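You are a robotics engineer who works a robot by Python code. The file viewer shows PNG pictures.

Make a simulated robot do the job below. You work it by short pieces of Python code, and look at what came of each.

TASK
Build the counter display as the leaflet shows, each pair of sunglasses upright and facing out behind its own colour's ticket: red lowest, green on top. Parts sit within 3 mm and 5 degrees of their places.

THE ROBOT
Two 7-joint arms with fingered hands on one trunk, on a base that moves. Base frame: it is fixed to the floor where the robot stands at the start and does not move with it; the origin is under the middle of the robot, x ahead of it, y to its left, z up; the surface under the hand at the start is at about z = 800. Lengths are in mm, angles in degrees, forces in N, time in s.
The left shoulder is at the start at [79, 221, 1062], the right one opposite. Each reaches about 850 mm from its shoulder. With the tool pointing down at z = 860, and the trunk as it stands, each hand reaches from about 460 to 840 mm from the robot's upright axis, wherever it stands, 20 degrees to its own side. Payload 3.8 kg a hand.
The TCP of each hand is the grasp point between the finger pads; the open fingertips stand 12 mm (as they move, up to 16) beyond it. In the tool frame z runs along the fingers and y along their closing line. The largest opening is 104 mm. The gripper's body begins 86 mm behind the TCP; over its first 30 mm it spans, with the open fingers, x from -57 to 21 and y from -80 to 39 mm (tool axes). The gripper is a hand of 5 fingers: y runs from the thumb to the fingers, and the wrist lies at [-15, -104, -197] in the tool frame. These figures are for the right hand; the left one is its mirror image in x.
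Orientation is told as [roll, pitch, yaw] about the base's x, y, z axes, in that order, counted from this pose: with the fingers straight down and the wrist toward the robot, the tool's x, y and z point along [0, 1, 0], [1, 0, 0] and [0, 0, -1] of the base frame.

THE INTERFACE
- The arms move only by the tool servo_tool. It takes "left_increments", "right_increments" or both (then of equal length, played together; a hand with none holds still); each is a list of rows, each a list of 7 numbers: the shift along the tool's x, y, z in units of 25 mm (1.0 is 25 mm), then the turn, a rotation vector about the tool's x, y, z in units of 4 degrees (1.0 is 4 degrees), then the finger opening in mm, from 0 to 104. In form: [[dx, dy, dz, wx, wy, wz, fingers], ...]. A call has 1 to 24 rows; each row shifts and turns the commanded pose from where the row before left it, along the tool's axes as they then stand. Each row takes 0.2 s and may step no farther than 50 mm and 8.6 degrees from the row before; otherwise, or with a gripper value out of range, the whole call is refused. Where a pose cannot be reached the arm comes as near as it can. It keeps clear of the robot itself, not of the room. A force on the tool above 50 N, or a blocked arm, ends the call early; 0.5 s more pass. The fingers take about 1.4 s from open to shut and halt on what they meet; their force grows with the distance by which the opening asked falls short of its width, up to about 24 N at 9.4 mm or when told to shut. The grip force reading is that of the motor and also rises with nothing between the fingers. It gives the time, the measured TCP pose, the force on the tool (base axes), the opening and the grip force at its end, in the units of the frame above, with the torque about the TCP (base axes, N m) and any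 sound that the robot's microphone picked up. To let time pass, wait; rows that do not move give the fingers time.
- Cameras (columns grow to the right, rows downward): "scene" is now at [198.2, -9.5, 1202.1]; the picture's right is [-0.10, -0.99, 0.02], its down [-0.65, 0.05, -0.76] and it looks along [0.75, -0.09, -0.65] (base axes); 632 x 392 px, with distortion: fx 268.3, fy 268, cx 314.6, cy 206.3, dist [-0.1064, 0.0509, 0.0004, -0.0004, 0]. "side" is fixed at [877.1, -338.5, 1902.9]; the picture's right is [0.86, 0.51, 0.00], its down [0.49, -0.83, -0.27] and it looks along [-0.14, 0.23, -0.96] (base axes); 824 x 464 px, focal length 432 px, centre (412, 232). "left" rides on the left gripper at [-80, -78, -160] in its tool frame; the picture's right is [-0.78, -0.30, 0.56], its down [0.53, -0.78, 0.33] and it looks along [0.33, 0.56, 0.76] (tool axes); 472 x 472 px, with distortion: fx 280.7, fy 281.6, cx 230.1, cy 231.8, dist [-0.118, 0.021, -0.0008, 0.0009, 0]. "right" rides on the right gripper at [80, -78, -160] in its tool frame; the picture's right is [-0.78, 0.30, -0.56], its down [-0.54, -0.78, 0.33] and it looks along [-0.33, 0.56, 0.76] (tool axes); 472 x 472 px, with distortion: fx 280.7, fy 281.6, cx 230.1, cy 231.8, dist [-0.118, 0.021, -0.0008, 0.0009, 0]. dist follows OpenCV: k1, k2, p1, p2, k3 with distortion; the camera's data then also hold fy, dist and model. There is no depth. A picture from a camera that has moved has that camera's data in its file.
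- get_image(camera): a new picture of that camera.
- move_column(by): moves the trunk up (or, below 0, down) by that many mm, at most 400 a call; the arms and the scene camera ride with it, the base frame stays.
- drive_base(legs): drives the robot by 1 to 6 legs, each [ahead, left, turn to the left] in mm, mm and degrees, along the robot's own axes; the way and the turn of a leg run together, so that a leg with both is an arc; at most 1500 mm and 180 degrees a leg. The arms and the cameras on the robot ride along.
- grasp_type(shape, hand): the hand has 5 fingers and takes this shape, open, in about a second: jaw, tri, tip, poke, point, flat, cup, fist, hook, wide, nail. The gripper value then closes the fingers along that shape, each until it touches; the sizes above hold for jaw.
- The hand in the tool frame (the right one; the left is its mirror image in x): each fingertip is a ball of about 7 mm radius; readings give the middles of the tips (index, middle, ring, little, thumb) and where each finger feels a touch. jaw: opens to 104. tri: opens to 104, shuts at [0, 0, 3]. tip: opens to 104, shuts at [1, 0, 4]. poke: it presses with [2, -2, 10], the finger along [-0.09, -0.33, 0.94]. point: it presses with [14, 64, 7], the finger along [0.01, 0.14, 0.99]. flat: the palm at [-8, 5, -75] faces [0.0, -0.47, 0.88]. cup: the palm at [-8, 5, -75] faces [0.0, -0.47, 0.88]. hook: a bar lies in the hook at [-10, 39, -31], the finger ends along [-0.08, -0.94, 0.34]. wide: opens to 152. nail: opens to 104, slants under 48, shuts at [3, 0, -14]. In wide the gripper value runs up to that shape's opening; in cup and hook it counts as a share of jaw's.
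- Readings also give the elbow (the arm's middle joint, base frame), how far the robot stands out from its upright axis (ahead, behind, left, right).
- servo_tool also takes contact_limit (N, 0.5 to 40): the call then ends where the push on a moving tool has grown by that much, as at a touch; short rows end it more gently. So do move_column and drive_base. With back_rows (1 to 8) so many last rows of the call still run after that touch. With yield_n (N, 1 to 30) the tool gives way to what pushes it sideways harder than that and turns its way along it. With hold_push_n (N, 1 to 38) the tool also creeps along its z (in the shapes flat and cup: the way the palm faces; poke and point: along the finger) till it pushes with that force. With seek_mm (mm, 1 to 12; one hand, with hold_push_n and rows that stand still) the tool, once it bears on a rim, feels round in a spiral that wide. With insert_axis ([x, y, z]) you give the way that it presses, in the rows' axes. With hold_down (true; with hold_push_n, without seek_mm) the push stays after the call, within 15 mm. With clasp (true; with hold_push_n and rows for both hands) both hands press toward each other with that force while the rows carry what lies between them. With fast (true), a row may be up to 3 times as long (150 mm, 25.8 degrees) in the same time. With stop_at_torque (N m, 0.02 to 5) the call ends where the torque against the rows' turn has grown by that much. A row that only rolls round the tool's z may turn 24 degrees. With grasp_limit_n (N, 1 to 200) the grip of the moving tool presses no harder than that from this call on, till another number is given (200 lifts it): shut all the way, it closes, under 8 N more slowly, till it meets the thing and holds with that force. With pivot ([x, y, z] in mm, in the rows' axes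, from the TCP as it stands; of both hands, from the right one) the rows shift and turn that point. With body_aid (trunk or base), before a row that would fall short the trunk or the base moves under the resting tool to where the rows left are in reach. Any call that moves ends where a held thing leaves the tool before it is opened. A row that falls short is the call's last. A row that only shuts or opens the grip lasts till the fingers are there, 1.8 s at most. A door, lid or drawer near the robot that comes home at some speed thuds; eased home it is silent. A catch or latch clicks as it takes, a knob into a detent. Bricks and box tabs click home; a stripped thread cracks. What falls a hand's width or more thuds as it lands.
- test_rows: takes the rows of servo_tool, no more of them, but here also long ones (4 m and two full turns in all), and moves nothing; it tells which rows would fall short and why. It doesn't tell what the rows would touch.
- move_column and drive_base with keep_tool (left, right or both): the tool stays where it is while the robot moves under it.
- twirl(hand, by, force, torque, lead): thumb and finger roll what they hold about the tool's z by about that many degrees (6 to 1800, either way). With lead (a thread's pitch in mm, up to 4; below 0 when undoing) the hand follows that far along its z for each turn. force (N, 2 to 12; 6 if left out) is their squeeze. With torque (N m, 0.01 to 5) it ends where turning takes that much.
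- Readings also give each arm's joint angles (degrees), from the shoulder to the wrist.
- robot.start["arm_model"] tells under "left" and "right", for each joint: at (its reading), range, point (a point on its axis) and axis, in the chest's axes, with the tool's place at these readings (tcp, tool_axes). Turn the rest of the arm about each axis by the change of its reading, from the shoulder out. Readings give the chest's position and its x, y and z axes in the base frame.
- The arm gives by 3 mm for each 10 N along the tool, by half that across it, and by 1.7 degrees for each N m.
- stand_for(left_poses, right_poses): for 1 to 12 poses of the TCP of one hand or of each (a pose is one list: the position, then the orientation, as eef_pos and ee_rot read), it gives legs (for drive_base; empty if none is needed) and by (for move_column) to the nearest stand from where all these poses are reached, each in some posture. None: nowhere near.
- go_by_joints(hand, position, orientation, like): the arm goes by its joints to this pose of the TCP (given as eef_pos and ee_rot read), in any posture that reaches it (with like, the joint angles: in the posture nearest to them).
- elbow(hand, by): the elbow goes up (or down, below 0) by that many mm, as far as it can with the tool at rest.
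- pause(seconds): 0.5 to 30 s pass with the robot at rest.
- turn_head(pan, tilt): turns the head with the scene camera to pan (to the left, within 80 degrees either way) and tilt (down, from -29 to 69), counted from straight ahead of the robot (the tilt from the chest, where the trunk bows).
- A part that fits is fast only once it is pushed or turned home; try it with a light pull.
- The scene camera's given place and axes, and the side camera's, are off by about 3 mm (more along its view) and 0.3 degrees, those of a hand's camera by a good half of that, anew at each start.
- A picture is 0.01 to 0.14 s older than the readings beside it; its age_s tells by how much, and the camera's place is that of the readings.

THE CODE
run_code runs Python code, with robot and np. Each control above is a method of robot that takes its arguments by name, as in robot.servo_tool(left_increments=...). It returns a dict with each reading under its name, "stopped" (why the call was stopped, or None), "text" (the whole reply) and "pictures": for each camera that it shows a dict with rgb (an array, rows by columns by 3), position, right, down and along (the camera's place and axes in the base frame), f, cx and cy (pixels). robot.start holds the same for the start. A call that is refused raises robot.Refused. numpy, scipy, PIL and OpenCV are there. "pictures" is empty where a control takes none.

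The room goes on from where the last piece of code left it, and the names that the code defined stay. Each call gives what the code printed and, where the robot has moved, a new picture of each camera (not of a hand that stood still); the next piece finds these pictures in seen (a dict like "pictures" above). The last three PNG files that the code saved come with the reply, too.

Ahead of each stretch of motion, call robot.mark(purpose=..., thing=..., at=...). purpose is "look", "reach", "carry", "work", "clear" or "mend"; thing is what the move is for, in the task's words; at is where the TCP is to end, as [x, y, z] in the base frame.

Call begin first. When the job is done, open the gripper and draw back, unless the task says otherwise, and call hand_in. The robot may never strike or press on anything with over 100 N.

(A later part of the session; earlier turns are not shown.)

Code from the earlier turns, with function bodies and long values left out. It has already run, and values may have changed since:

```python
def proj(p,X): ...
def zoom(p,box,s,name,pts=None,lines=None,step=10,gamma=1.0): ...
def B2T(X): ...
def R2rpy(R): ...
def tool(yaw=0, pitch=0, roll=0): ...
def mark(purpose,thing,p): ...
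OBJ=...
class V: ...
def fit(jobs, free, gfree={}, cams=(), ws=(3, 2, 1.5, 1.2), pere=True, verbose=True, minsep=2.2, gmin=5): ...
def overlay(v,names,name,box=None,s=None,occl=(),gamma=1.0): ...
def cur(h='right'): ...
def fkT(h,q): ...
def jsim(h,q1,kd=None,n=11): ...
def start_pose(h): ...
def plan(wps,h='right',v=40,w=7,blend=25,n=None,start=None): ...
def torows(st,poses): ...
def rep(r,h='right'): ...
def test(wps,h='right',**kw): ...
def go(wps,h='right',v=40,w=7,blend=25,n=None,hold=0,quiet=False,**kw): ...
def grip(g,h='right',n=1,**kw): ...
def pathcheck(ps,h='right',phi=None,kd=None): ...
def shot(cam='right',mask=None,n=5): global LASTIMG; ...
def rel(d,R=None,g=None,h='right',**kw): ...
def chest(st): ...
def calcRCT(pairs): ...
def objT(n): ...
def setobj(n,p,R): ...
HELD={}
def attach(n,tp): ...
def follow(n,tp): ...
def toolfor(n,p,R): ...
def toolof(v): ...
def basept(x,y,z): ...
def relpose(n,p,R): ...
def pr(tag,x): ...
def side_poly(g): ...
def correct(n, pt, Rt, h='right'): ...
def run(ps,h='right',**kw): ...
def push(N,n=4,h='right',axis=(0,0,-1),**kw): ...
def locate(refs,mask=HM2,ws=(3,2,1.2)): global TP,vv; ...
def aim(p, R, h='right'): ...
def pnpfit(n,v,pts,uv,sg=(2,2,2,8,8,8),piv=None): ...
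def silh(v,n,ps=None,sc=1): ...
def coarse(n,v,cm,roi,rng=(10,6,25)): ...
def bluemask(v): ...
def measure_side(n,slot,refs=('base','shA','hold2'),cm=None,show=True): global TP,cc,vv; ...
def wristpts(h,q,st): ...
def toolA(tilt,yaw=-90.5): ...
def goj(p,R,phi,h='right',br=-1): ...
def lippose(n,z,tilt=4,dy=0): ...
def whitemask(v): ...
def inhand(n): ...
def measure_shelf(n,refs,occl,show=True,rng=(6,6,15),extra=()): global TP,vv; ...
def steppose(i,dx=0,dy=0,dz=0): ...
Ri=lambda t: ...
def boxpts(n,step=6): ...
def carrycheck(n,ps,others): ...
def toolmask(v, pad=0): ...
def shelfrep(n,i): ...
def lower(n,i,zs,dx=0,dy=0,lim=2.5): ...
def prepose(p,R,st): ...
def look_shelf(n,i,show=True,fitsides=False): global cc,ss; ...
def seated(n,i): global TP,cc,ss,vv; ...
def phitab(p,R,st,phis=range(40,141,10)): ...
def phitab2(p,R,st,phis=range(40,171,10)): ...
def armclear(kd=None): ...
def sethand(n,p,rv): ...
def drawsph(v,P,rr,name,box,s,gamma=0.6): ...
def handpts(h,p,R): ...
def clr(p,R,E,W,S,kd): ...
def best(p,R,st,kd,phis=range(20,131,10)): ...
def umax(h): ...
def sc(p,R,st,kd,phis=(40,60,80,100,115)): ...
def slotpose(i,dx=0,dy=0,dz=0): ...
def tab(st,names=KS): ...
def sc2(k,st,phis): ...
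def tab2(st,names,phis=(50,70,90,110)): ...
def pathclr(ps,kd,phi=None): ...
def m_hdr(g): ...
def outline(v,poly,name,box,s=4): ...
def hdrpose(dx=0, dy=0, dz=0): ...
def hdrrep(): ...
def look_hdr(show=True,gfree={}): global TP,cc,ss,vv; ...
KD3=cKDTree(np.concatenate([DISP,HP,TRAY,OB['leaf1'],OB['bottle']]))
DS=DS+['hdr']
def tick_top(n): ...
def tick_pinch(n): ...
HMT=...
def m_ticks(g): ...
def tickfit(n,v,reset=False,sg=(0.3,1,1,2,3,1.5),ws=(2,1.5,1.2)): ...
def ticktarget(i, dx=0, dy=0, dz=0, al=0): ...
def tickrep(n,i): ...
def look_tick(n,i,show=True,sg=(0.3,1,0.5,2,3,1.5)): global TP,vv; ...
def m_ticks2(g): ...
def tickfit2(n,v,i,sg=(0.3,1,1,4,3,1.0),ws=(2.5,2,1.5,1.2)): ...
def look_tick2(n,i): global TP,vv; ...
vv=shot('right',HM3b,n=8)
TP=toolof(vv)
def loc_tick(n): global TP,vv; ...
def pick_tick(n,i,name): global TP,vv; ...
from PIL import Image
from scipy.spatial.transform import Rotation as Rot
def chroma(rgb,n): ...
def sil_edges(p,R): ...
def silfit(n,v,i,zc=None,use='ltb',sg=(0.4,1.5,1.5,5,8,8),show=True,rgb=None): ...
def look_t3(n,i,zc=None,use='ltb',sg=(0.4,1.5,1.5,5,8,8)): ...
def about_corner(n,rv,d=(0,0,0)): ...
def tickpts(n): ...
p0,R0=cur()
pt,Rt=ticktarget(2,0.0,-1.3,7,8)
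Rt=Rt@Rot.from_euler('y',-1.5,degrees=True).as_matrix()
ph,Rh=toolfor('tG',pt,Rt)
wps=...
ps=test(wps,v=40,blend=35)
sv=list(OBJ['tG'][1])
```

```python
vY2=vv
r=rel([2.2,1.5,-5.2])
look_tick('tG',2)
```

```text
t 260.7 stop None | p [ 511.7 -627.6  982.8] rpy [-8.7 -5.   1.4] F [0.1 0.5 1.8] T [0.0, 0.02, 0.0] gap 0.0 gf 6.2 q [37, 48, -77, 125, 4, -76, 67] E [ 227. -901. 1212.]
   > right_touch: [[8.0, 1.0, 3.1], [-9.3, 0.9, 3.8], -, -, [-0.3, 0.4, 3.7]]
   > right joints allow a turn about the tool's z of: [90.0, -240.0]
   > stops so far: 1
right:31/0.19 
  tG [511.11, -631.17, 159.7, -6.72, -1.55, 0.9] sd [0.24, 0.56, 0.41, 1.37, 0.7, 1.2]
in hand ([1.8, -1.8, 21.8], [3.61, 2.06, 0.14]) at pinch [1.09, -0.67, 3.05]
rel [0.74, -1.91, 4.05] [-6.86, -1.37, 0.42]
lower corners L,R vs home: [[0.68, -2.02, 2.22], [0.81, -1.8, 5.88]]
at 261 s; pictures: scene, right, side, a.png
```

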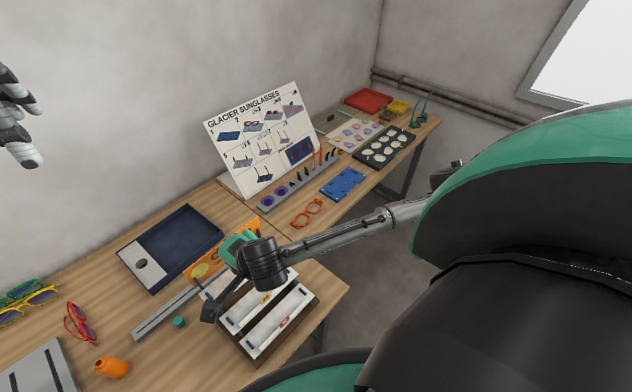

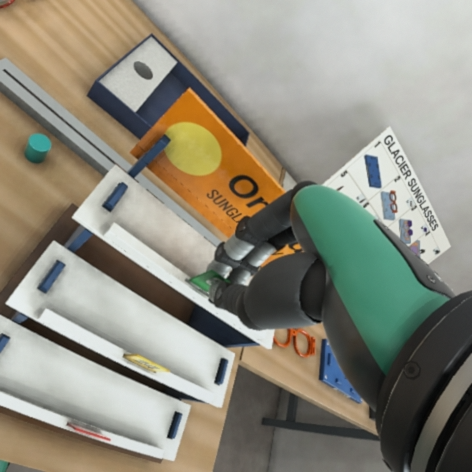

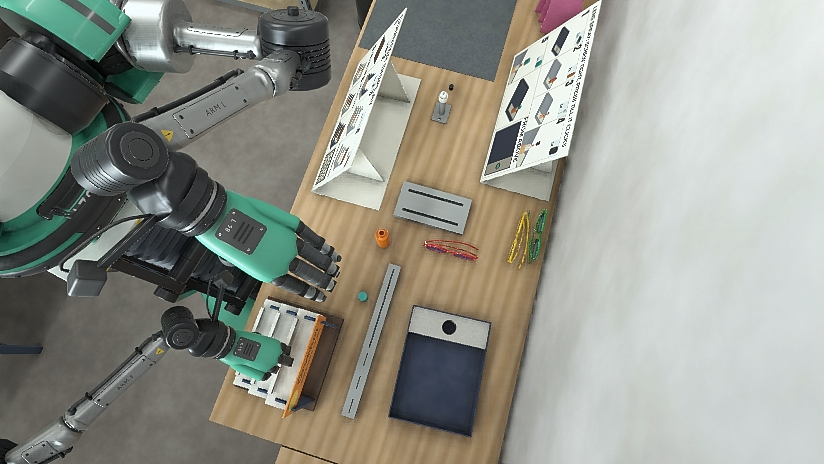

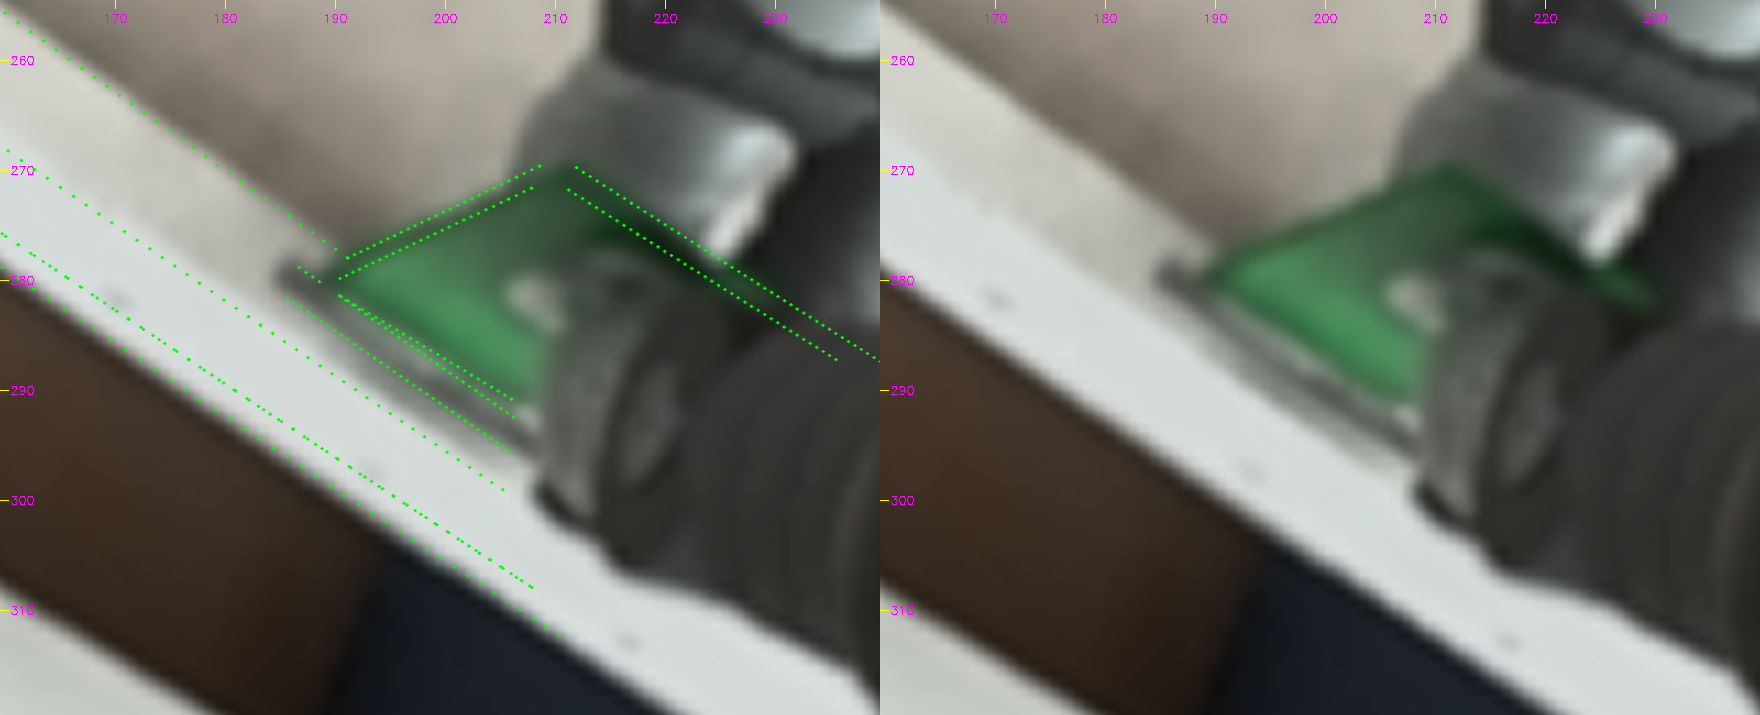

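```python
p0,R0=start_pose('right')
ps=[(p0+np.array([-0.2*a,0,0]),R0,0) for a in (0.5,1,1,1,1,1,1)]
r=run(ps,hold_push_n=1.0,insert_axis=list(R0.T@np.array([0,0,-1.])))
look_tick2('tG',2)
```

```text
t 262.3 stop None | p [ 511.1 -627.6  983.1] rpy [-8.7 -5.   1.4] F [-0.2 -0.3  1.5] T [0.03, -0.03, -0.04] gap 0.0 gf 5.9 q [37, 48, -77, 125, 4, -76, 67] E [ 227. -901. 1212.]
   > right_mean force: [-0.25, -0.11, 0.8]
   > right_touch: [[7.9, 1.3, 3.1], [-9.3, 1.3, 4.3], -, -, [0.0, -0.1, 2.5]]
   > right joints allow a turn about the tool's z of: [90.0, -240.0]
   > stops so far: 1
right:18/0.12 
  tG [510.63, -630.35, 159.84, -6.72, -1.88, 0.93] sd [0.29, 0.69, 0.9, 2.04, 1.39, 0.93]
rel [0.27, -1.09, 4.18] [-6.86, -1.7, 0.44]
lower corners L,R vs home: [[0.21, -1.2, 2.36], [0.33, -0.98, 6.01]]
([1.8, -1.9, 21.9], [3.28, 1.97, 0.17])
at 262 s; pictures: scene, side, a.png
```

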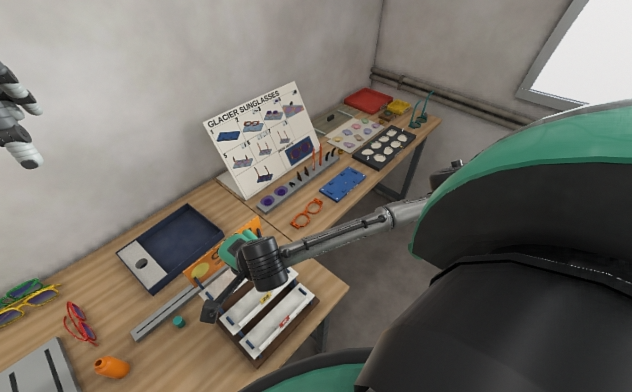

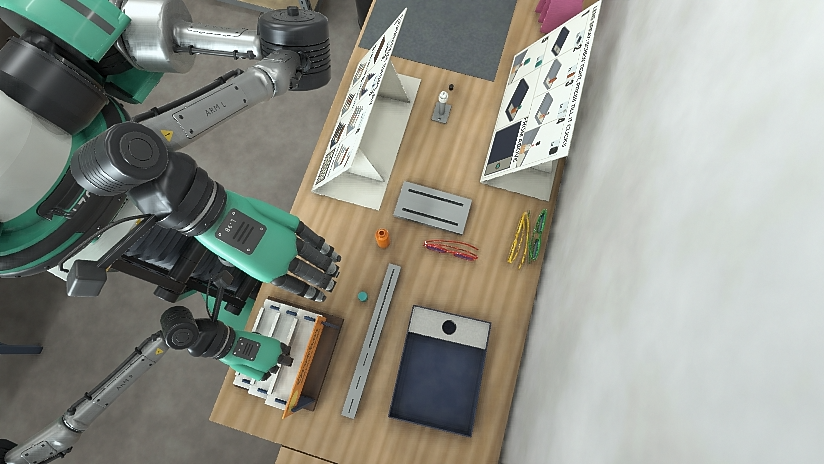

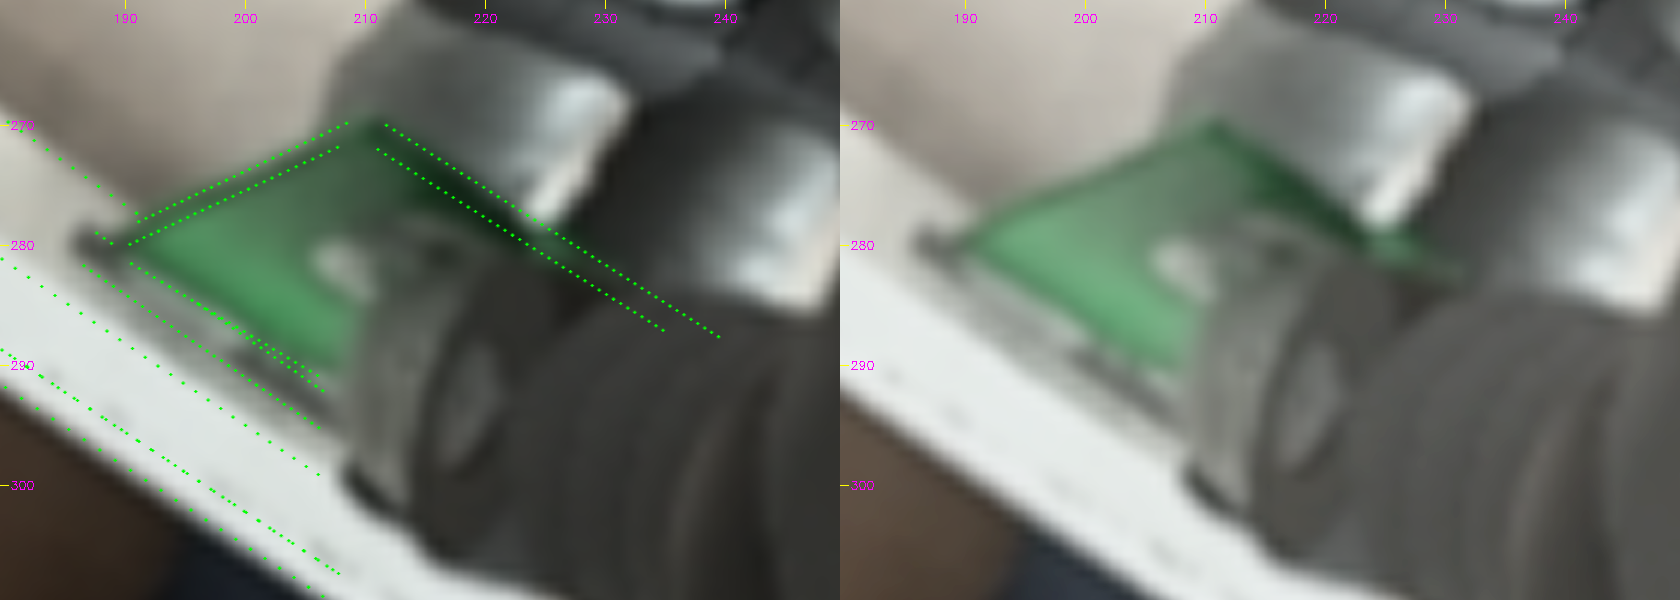

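```python
silfit('tG',vv,2,zc=0.0,sg=(3,3,3,3,3,3),show=False); attach('tG',TP); print(inhand('tG'))
p0,R0=start_pose('right'); print(p0)
r=run([(p0+[-0.2,0,0.8],R0,0),(p0+[-0.7,0,0.8],R0,0),(p0+[-0.7,0,0.8],R0,0),(p0+[-0.7,0,0.8],R0,0)])
look_t3('tG',2,sg=(0.3,0.3,0.3,3,3,3))
```

```text
n 20 rms 0.20201452615351015 [ 1.1 -1.3 -2.3 -1.3 -0.5 -1.6]
rel [1.63, -3.08, 2.19] [-8.12, -2.42, -1.08]
lower corners L,R vs home: [[2.0, -3.24, 0.03], [1.25, -2.93, 4.35]]
([0.1, -0.7, 24.3], [2.8, 0.62, 1.75])
[ 511.1 -627.6  983.1]
t 263.6 stop None | p [ 510.2 -628.3  982.9] rpy [-8.7 -5.1  1.4] F [ 0.5 -0.4  1.4] T [0.02, 0.03, 0.01] gap 0.0 gf 5.7 q [37, 49, -77, 125, 4, -76, 67] E [ 224. -900. 1213.]
   > right_mean force: [0.27, -0.26, 0.6]
   > right_touch: [[8.5, 0.7, 4.1], [-8.6, 0.5, 4.1], -, -, [-0.4, 0.6, 2.9]]
   > right joints allow a turn about the tool's z of: [90.0, -250.0]
   > stops so far: 1
tool [ 509.4 -628.8  983.6] [-8.7 -5.1  1.6] e [-0.15, 1.56, 0.48, -0.1, 0.07, 0.1]
n 18 rms 0.2880064018630529 [ 0.1  0.   0.  -0.1 -2.5 -0.4]
rel [1.45, -3.1, 2.22] [-8.17, -4.98, -1.1]
lower corners L,R vs home: [[1.93, -3.26, 0.06], [0.97, -2.94, 4.39]]
([0.1, 0.2, 24.3], [0.28, 0.44, 2.17])
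at 264 s; pictures: scene, side, a.png
```

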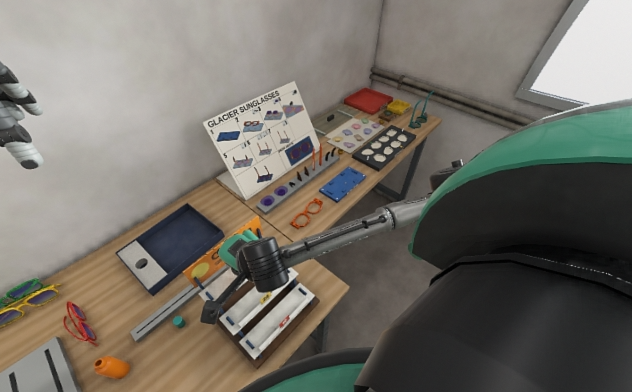

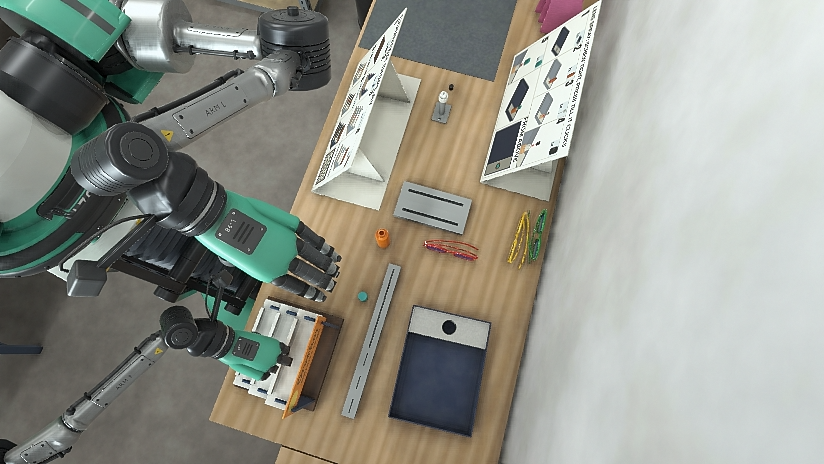

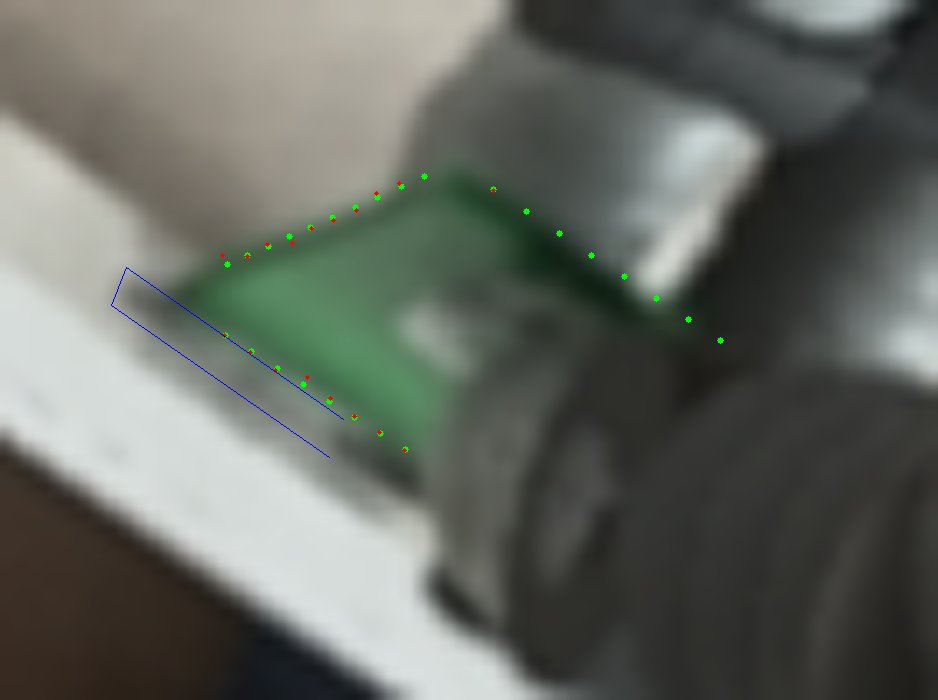

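```python
p0,R0=start_pose('right'); print(p0)
r=run([(p0+[0,0.3,0.8],R0,0),(p0+[0,0.6,1.3],R0,0),(p0+[0,0.6,1.3],R0,0),(p0+[0,0.6,1.3],R0,0)])
look_t3('tG',2,sg=(0.3,0.3,0.3,3,3,3))
```

```text
[ 510.4 -627.6  983.9]
t 264.5 stop None | p [ 509.6 -626.9  985. ] rpy [-8.7 -5.   1.4] F [ 0.6 -0.4  0.2] T [0.0, 0.0, 0.02] gap 0.0 gf 6.2 q [37, 48, -77, 125, 4, -76, 67] E [ 226. -896. 1210.]
   > right_mean force: [-0.41, 0.31, 0.24]
   > right_touch: [[7.6, 1.1, 4.0], [-8.6, 1.3, 5.1], -, -, [-0.6, 0.3, 3.0]]
   > right joints allow a turn about the tool's z of: [90.0, -250.0]
   > stops so far: 1
tool [ 509.5 -627.2  984.2] [-8.7 -5.1  1.5] e [0.64, 1.64, 1.06, -0.13, 0.01, 0.05]
n 17 rms 0.1782996210910007 [-0.1 -0.4  0.1 -0.8  1.7  0.1]
rel [0.88, -2.12, 2.97] [-9.03, -3.27, -1.29]
lower corners L,R vs home: [[1.36, -2.32, 0.57], [0.4, -1.93, 5.37]]
([-0.6, -0.5, 24.2], [1.97, -0.32, 2.06])
at 265 s; pictures: scene, side, a.png
```

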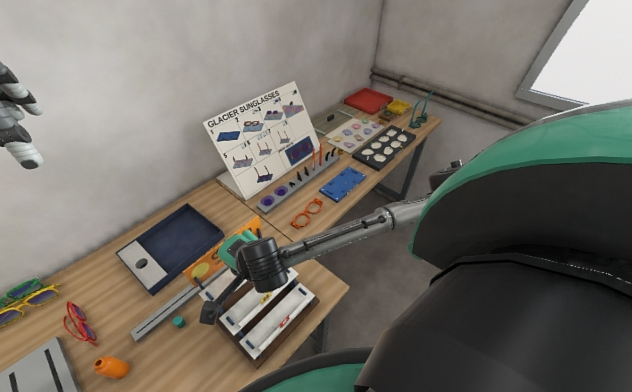

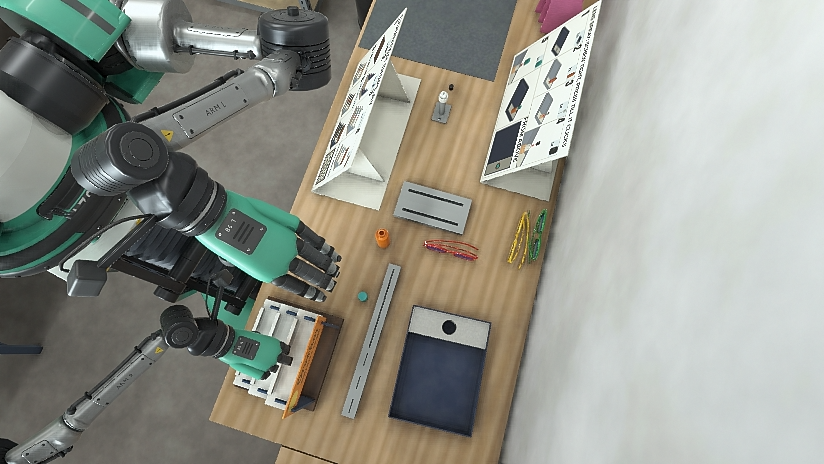

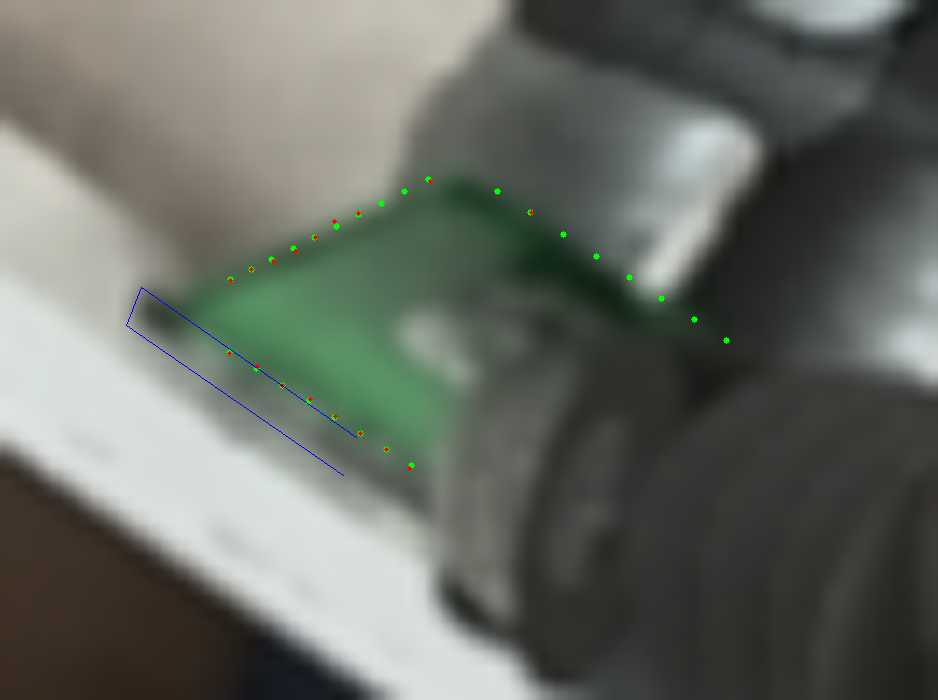

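```python
p0,R0=start_pose('right'); print(p0)
r=run([(p0+[-0.8,0,0],R0,0),(p0+[-0.8,0,0],R0,0)])
look_t3('tG',2,sg=(0.3,0.3,0.3,3,3,3))
```

```text
[ 510.4 -627.   985.2]
t 265.2 stop None | p [ 509.2 -626.7  984.3] rpy [-8.7 -5.1  1.4] F [ 0.2 -0.4  0.5] T [0.0, 0.01, -0.01] gap 0.0 gf 6.5 q [37, 48, -77, 126, 4, -76, 67] E [ 224. -899. 1214.]
   > right_touch: [[7.5, -0.2, 3.8], [-8.9, 1.1, 3.7], -, -, [-1.2, -0.4, 2.6]]
   > right joints allow a turn about the tool's z of: [90.0, -250.0]
   > stops so far: 1
tool [ 508.3 -627.4  984.9] [-8.7 -5.2  1.6] e [0.4, 0.13, -0.54, -0.16, 0.08, 0.02]
n 19 rms 0.25243779234095387 [ 0.1  0.2 -0.   0.8  0.4  0.9]
rel [-0.37, -1.87, 3.53] [-8.25, -2.78, -0.37]
lower corners L,R vs home: [[-0.17, -2.03, 1.33], [-0.58, -1.71, 5.72]]
([-0.1, -0.5, 24.2], [2.39, 0.52, 1.13])
at 265 s; pictures: scene, side, a.png
```

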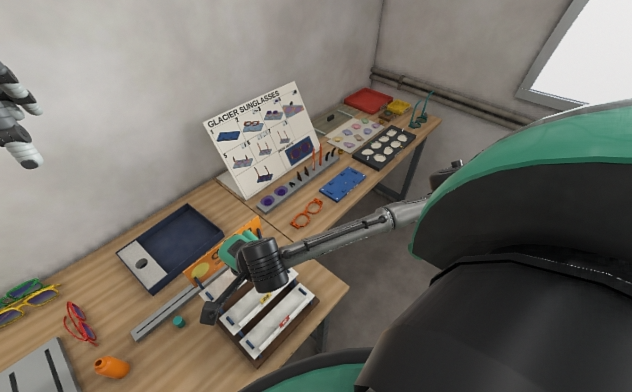

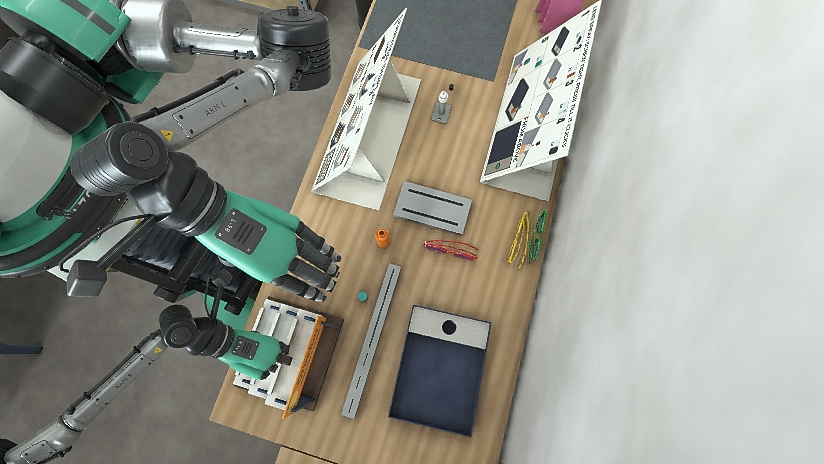

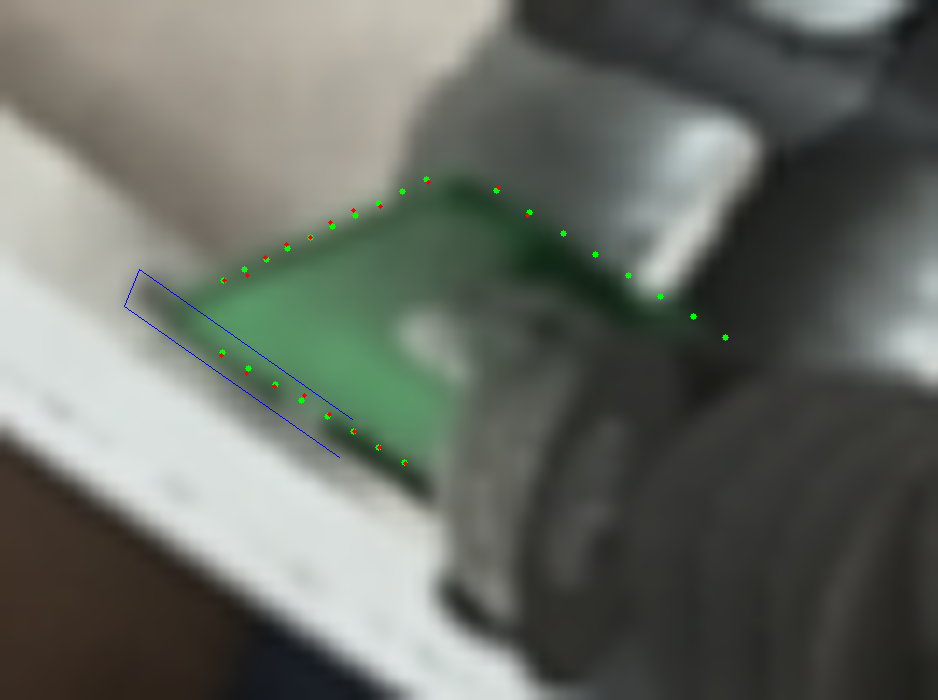

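```python
p0,R0=start_pose('right')
ps=[(p0+np.array([0.1*a,0,0]),R0,0) for a in (1,1,1,1,1,1)]
r=run(ps,hold_push_n=1.0,insert_axis=list(R0.T@np.array([0,0,-1.])))
look_t3('tG',2,use='lt',sg=(0.3,0.3,0.3,3,3,3))
```

```text
t 266.6 stop None | p [ 510.2 -625.8  983.3] rpy [-8.7 -5.   1.4] F [-0.  -0.1 -0.2] T [-0.01, -0.01, -0.04] gap 0.0 gf 6.2 q [37, 48, -77, 125, 4, -76, 67] E [ 224. -899. 1214.]
   > right_mean force: [0.13, 0.03, -0.14]
   > right_touch: [[7.6, 1.0, 4.5], [-9.3, 0.7, 3.9], -, -, [-0.8, 0.6, 3.5]]
   > right joints allow a turn about the tool's z of: [90.0, -250.0]
   > stops so far: 1
tool [ 508.9 -627.6  982.8] [-8.7 -5.1  1.6] e [-0.14, 1.12, -0.12, -0.1, 0.05, 0.08]
n 8 rms 0.28276503135098885 [ 0.   0.   0.   0.   0.5 -1. ]
rel [0.1, -2.01, 1.45] [-8.15, -2.43, -1.41]
lower corners L,R vs home: [[0.57, -2.17, -0.72], [-0.36, -1.85, 3.61]]
([-0.1, -0.7, 24.2], [2.87, 0.52, 2.13])
at 267 s; pictures: scene, side, a.png
```

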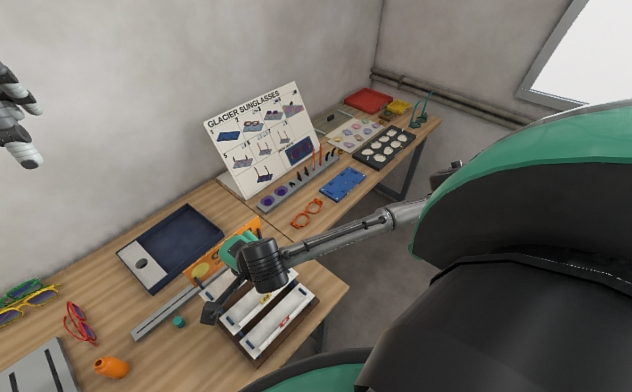

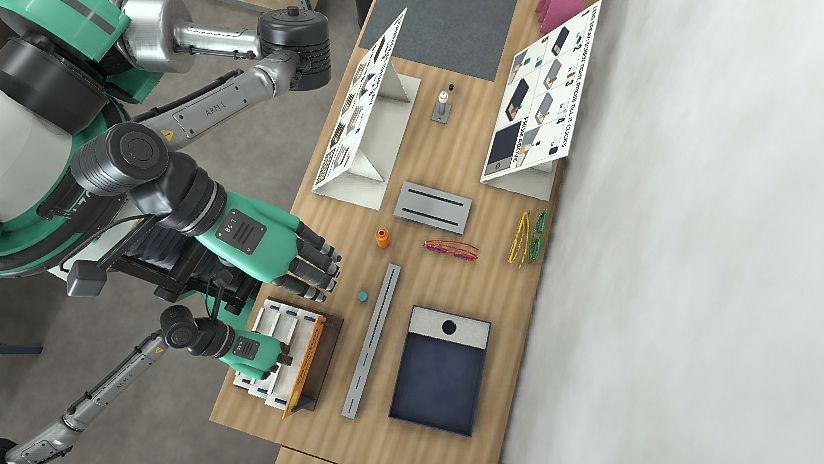

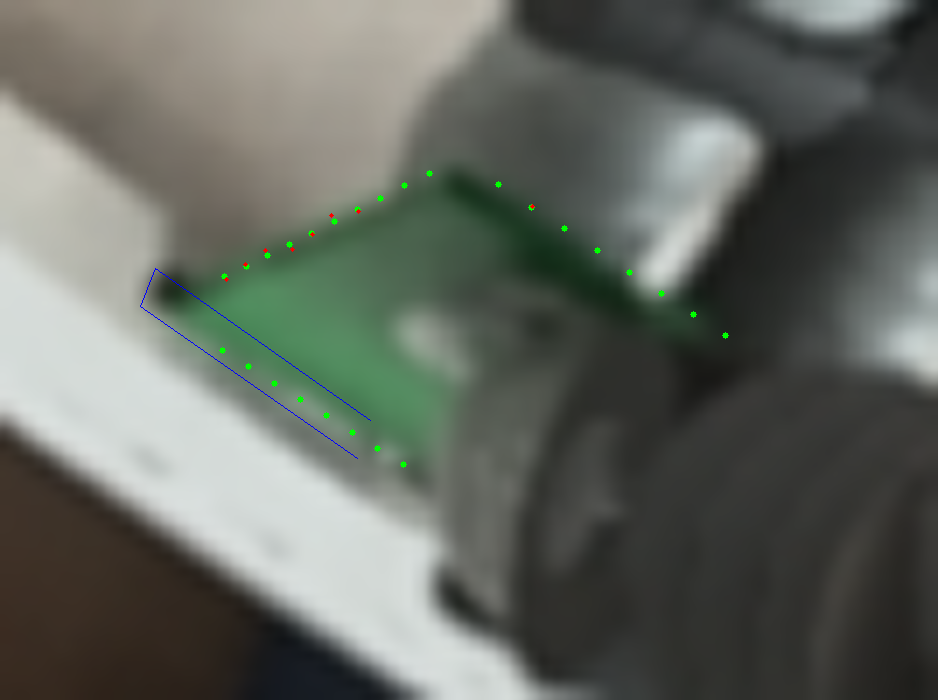

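```python
p0,R0=start_pose('right')
seq=[(0,0,0),(0,0,0),(0,0,0.4),(0,0,0.9),(0,0,1.4),(0,0,1.8),(1,0,1.9),(2,0,1.9),(3,0,1.9),(3.5,0,1.9)]
ps=[(*about_corner('tG',[a,0.2*a,b],[0,c,0]),0) for a,b,c in seq]
r=run(ps,hold_push_n=1.0,insert_axis=list(R0.T@np.array([0,0,-1.])))
look_t3('tG',2,use='lt',sg=(0.3,0.3,0.3,2,2,1.5))
```

```text
t 269.1 stop None | p [ 509.8 -626.3  977.6] rpy [-5.3 -4.4  1.2] F [-0.9 -0.2  0.9] T [0.0, -0.03, -0.01] gap 0.0 gf 5.7 q [36, 50, -76, 125, 6, -72, 68] E [ 218. -902. 1216.]
   > right_touch: [[7.9, 0.6, 4.3], [-9.4, 1.8, 3.7], -, -, [-1.4, 0.1, 4.2]]
   > right joints allow a turn about the tool's z of: [60.0, -240.0]
   > stops so far: 1
tool [ 509.8 -627.7  977.4] [-5.2 -4.4  1.3] e [0.75, 1.68, 0.41, -0.1, 0.21, 0.1]
n 11 rms 0.29687749797009805 [-0.  -0.1  0.  -0.3  0.6  0.3]
rel [0.5, -0.87, -4.12] [-4.96, -0.96, -1.35]
lower corners L,R vs home: [[0.88, -0.93, -5.44], [0.12, -0.81, -2.8]]
([-0.2, -0.9, 24.2], [3.45, 0.26, 1.86])
at 269 s; pictures: scene, right, side, a.png
```

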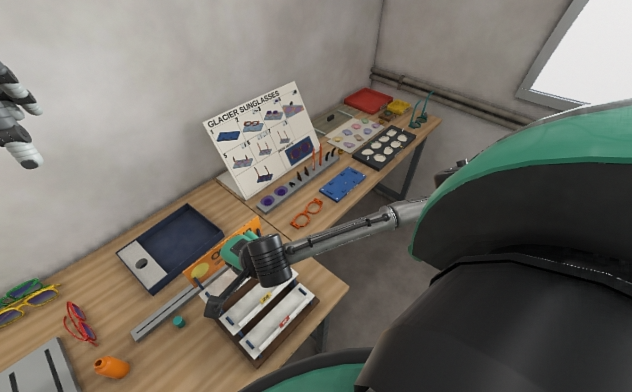

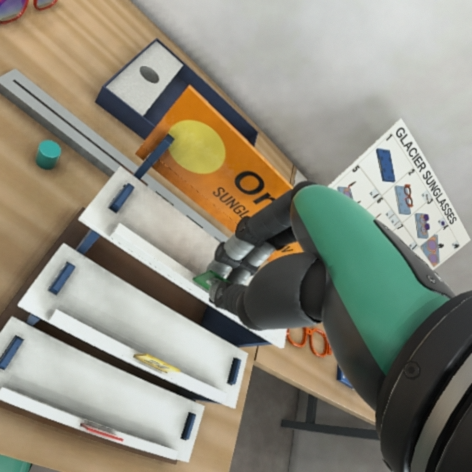

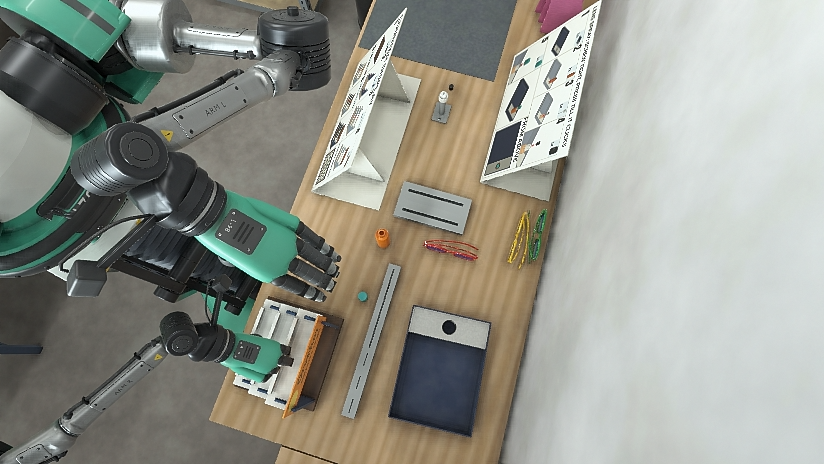

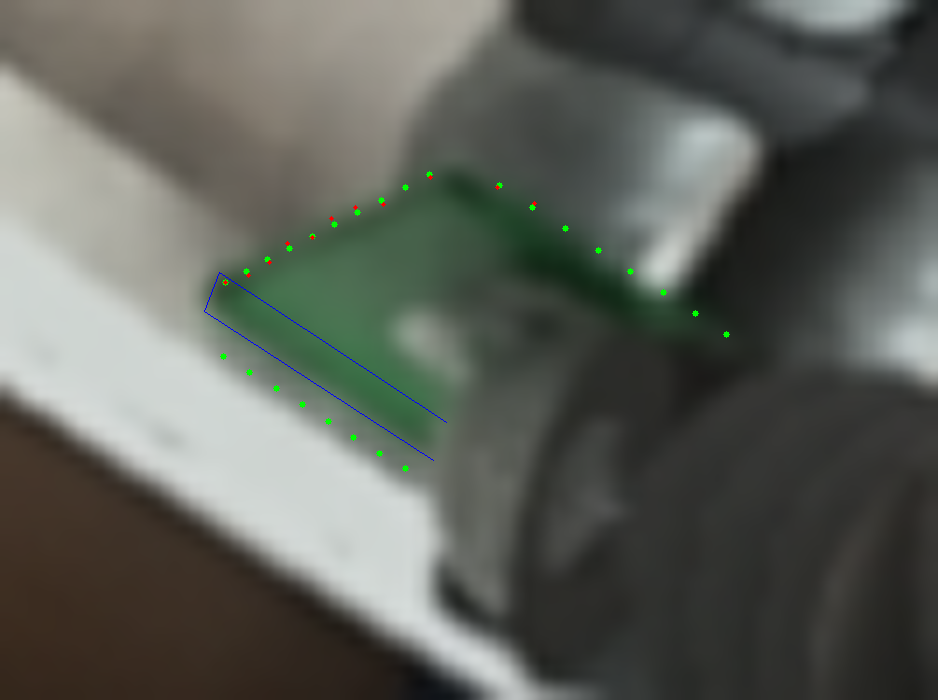

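```python
mark('work','green ticket',np.array([510,-628,972.]))
p0,R0=start_pose('right')
seq=[(1.5,0,0.1),(3,0,0.2),(4.5,0,0.3)]+[(4.5,0,0.3)]*7
ps=[(*about_corner('tG',[a,0.15*a,b],[0,c,0]),0) for a,b,c in seq]
r=run(ps,hold_push_n=2.5,insert_axis=list(R0.T@np.array([0,0,-1.])))
look_t3('tG',2,use='lt',sg=(0.3,0.3,0.3,2,2,1.5))
```

```text
t 271.3 stop None | p [ 510.4 -627.7  973.1] rpy [-0.8 -4.1  0.9] F [-0.9  0.1  2. ] T [0.0, 0.0, 0.03] gap 0.0 gf 6.0 q [35, 52, -74, 124, 8, -66, 69] E [ 208. -910. 1221.]
   > right_mean force: [0.02, -0.06, 1.95]
   > right_touch: [[8.6, 0.9, 3.5], [-9.4, 0.2, 3.8], -, -, [-0.9, 0.6, 3.3]]
   > right joints allow a turn about the tool's z of: [70.0, -240.0]
   > stops so far: 1
tool [ 510.2 -629.9  972.3] [-0.7 -4.   1. ] e [1.29, 1.27, -0.38, -0.05, 0.23, -0.02]
n 10 rms 0.152641184919445 [ 0.1  0.1  0.   1.1 -0.9 -0.5]
rel [1.06, -0.65, -9.38] [0.54, -1.34, -1.86]
lower corners L,R vs home: [[1.55, -0.66, -9.24], [0.57, -0.64, -9.52]]
([0.3, -0.4, 24.2], [2.52, 1.28, 2.36])
at 271 s; pictures: scene, right, side, a.png
```

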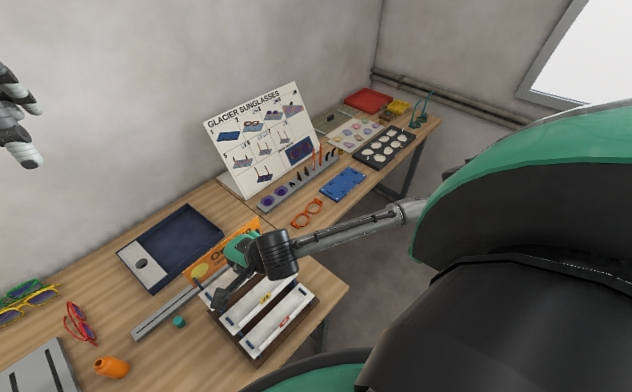

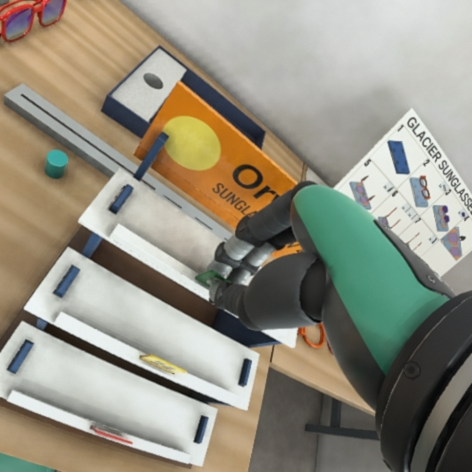

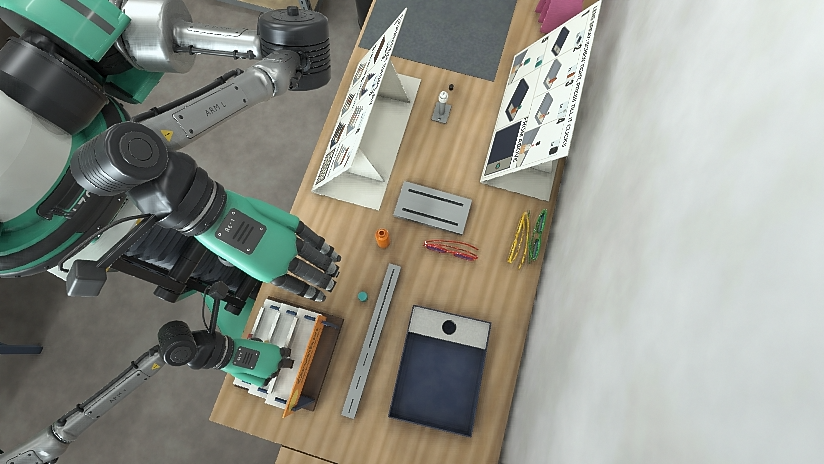

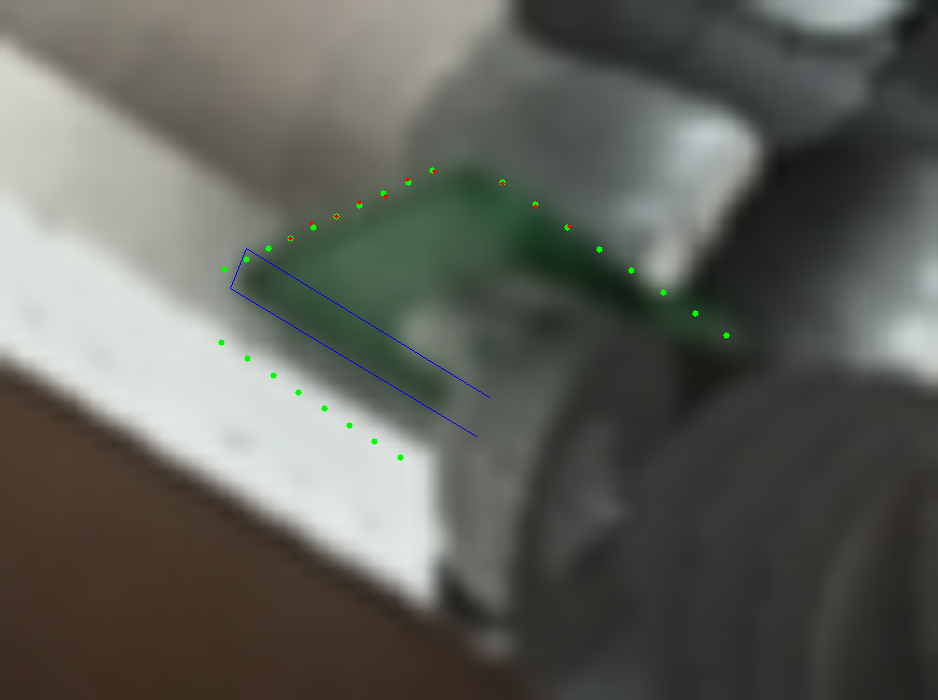

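```python
p0,R0=cur()
mark('clear','green ticket',p0+[-6,0,80])
HELD.pop('tG',None)
r=grip(12)
wps=[(p0+[-1,0,22],R0,12),(p0+[-6,0,80],tool(0,4),12)]
ps=test(wps,v=30,blend=10); pathclr(ps,KD3)
r=go(wps,v=30,blend=10)
locate(DS,HMT)
vY3=vv
for n,i in (('tR',0),('tY',1),('tG',2)):
    ps_,Rs_=slotpose(i); setobj(n,ps_+Rs_@np.array([0,0,-8.6]),Rs_)
c=vv.c()
ims=[]
for n in ('tR','tY','tG'):
    q=proj(c,tickpts(n)); m=q.mean(0).astype(int); print(n,q.round(1).tolist())
    x0=min(max(m[0]-30,0),472-60); y0=min(max(m[1]-25,0),472-50)
    zoom(c,(x0,y0,x0+60,y0+50),10,'a.png',pts=tickpts(n)); ims.append(np.array(Image.open('a.png').convert('RGB')))
Image.fromarray(np.hstack(ims)).save('a.png')
```

```text
t 272.8 stop None | p [ 510.6 -627.5  970.7] rpy [-0.9 -4.   0.9] F [ 0.2  0.3 -0.6] T [0.03, 0.0, 0.02] gap 10.6 gf 0.0 q [35, 52, -74, 124, 8, -66, 69] E [ 211. -909. 1221.]
   > right_mean force: [0.08, -0.08, 0.81]
   > right joints allow a turn about the tool's z of: [70.0, -240.0]
   > stops so far: 1
   tips [[8.1, 12.5, 4.1], [-8.8, 12.8, 3.5], [-24.8, -6.9, -58.1], [-36.7, -7.6, -63.5], [-0.1, -14.4, 3.5]]
5 rows: every row is in reach
hand,arm,margin [(15, 212, 18), (24, 226, 15), (42, 243, 12), (55, 254, 10), (61, 260, 9)]
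t 274.2 stop None | p [ 503.8 -624.7 1054.7] rpy [ 0.2 -4.1  0. ] F [0.4 0.2 0. ] T [-0.0, -0.01, 0.02] gap 10.6 gf 0.0 q [39, 56, -68, 135, 19, -75, 67] E [ 212. -924. 1243.]
   > right joints allow a turn about the tool's z of: [50.0, -240.0]
   > stops so far: 1
tool [ 503.6 -627.1 1054. ] [ 0.2 -4.   0.1] e [0.57, 0.96, -0.09, -0.09, 0.03, 0.1]
tR [[86.2, 411.1], [114.6, 421.1], [83.0, 408.9], [110.1, 418.5]]
tY [[125.1, 354.2], [153.4, 366.5], [119.6, 355.3], [146.6, 366.9]]
tG [[166.6, 291.3], [194.4, 306.2], [158.6, 295.7], [185.2, 309.7]]
at 274 s; pictures: scene, right, side, a.png
```

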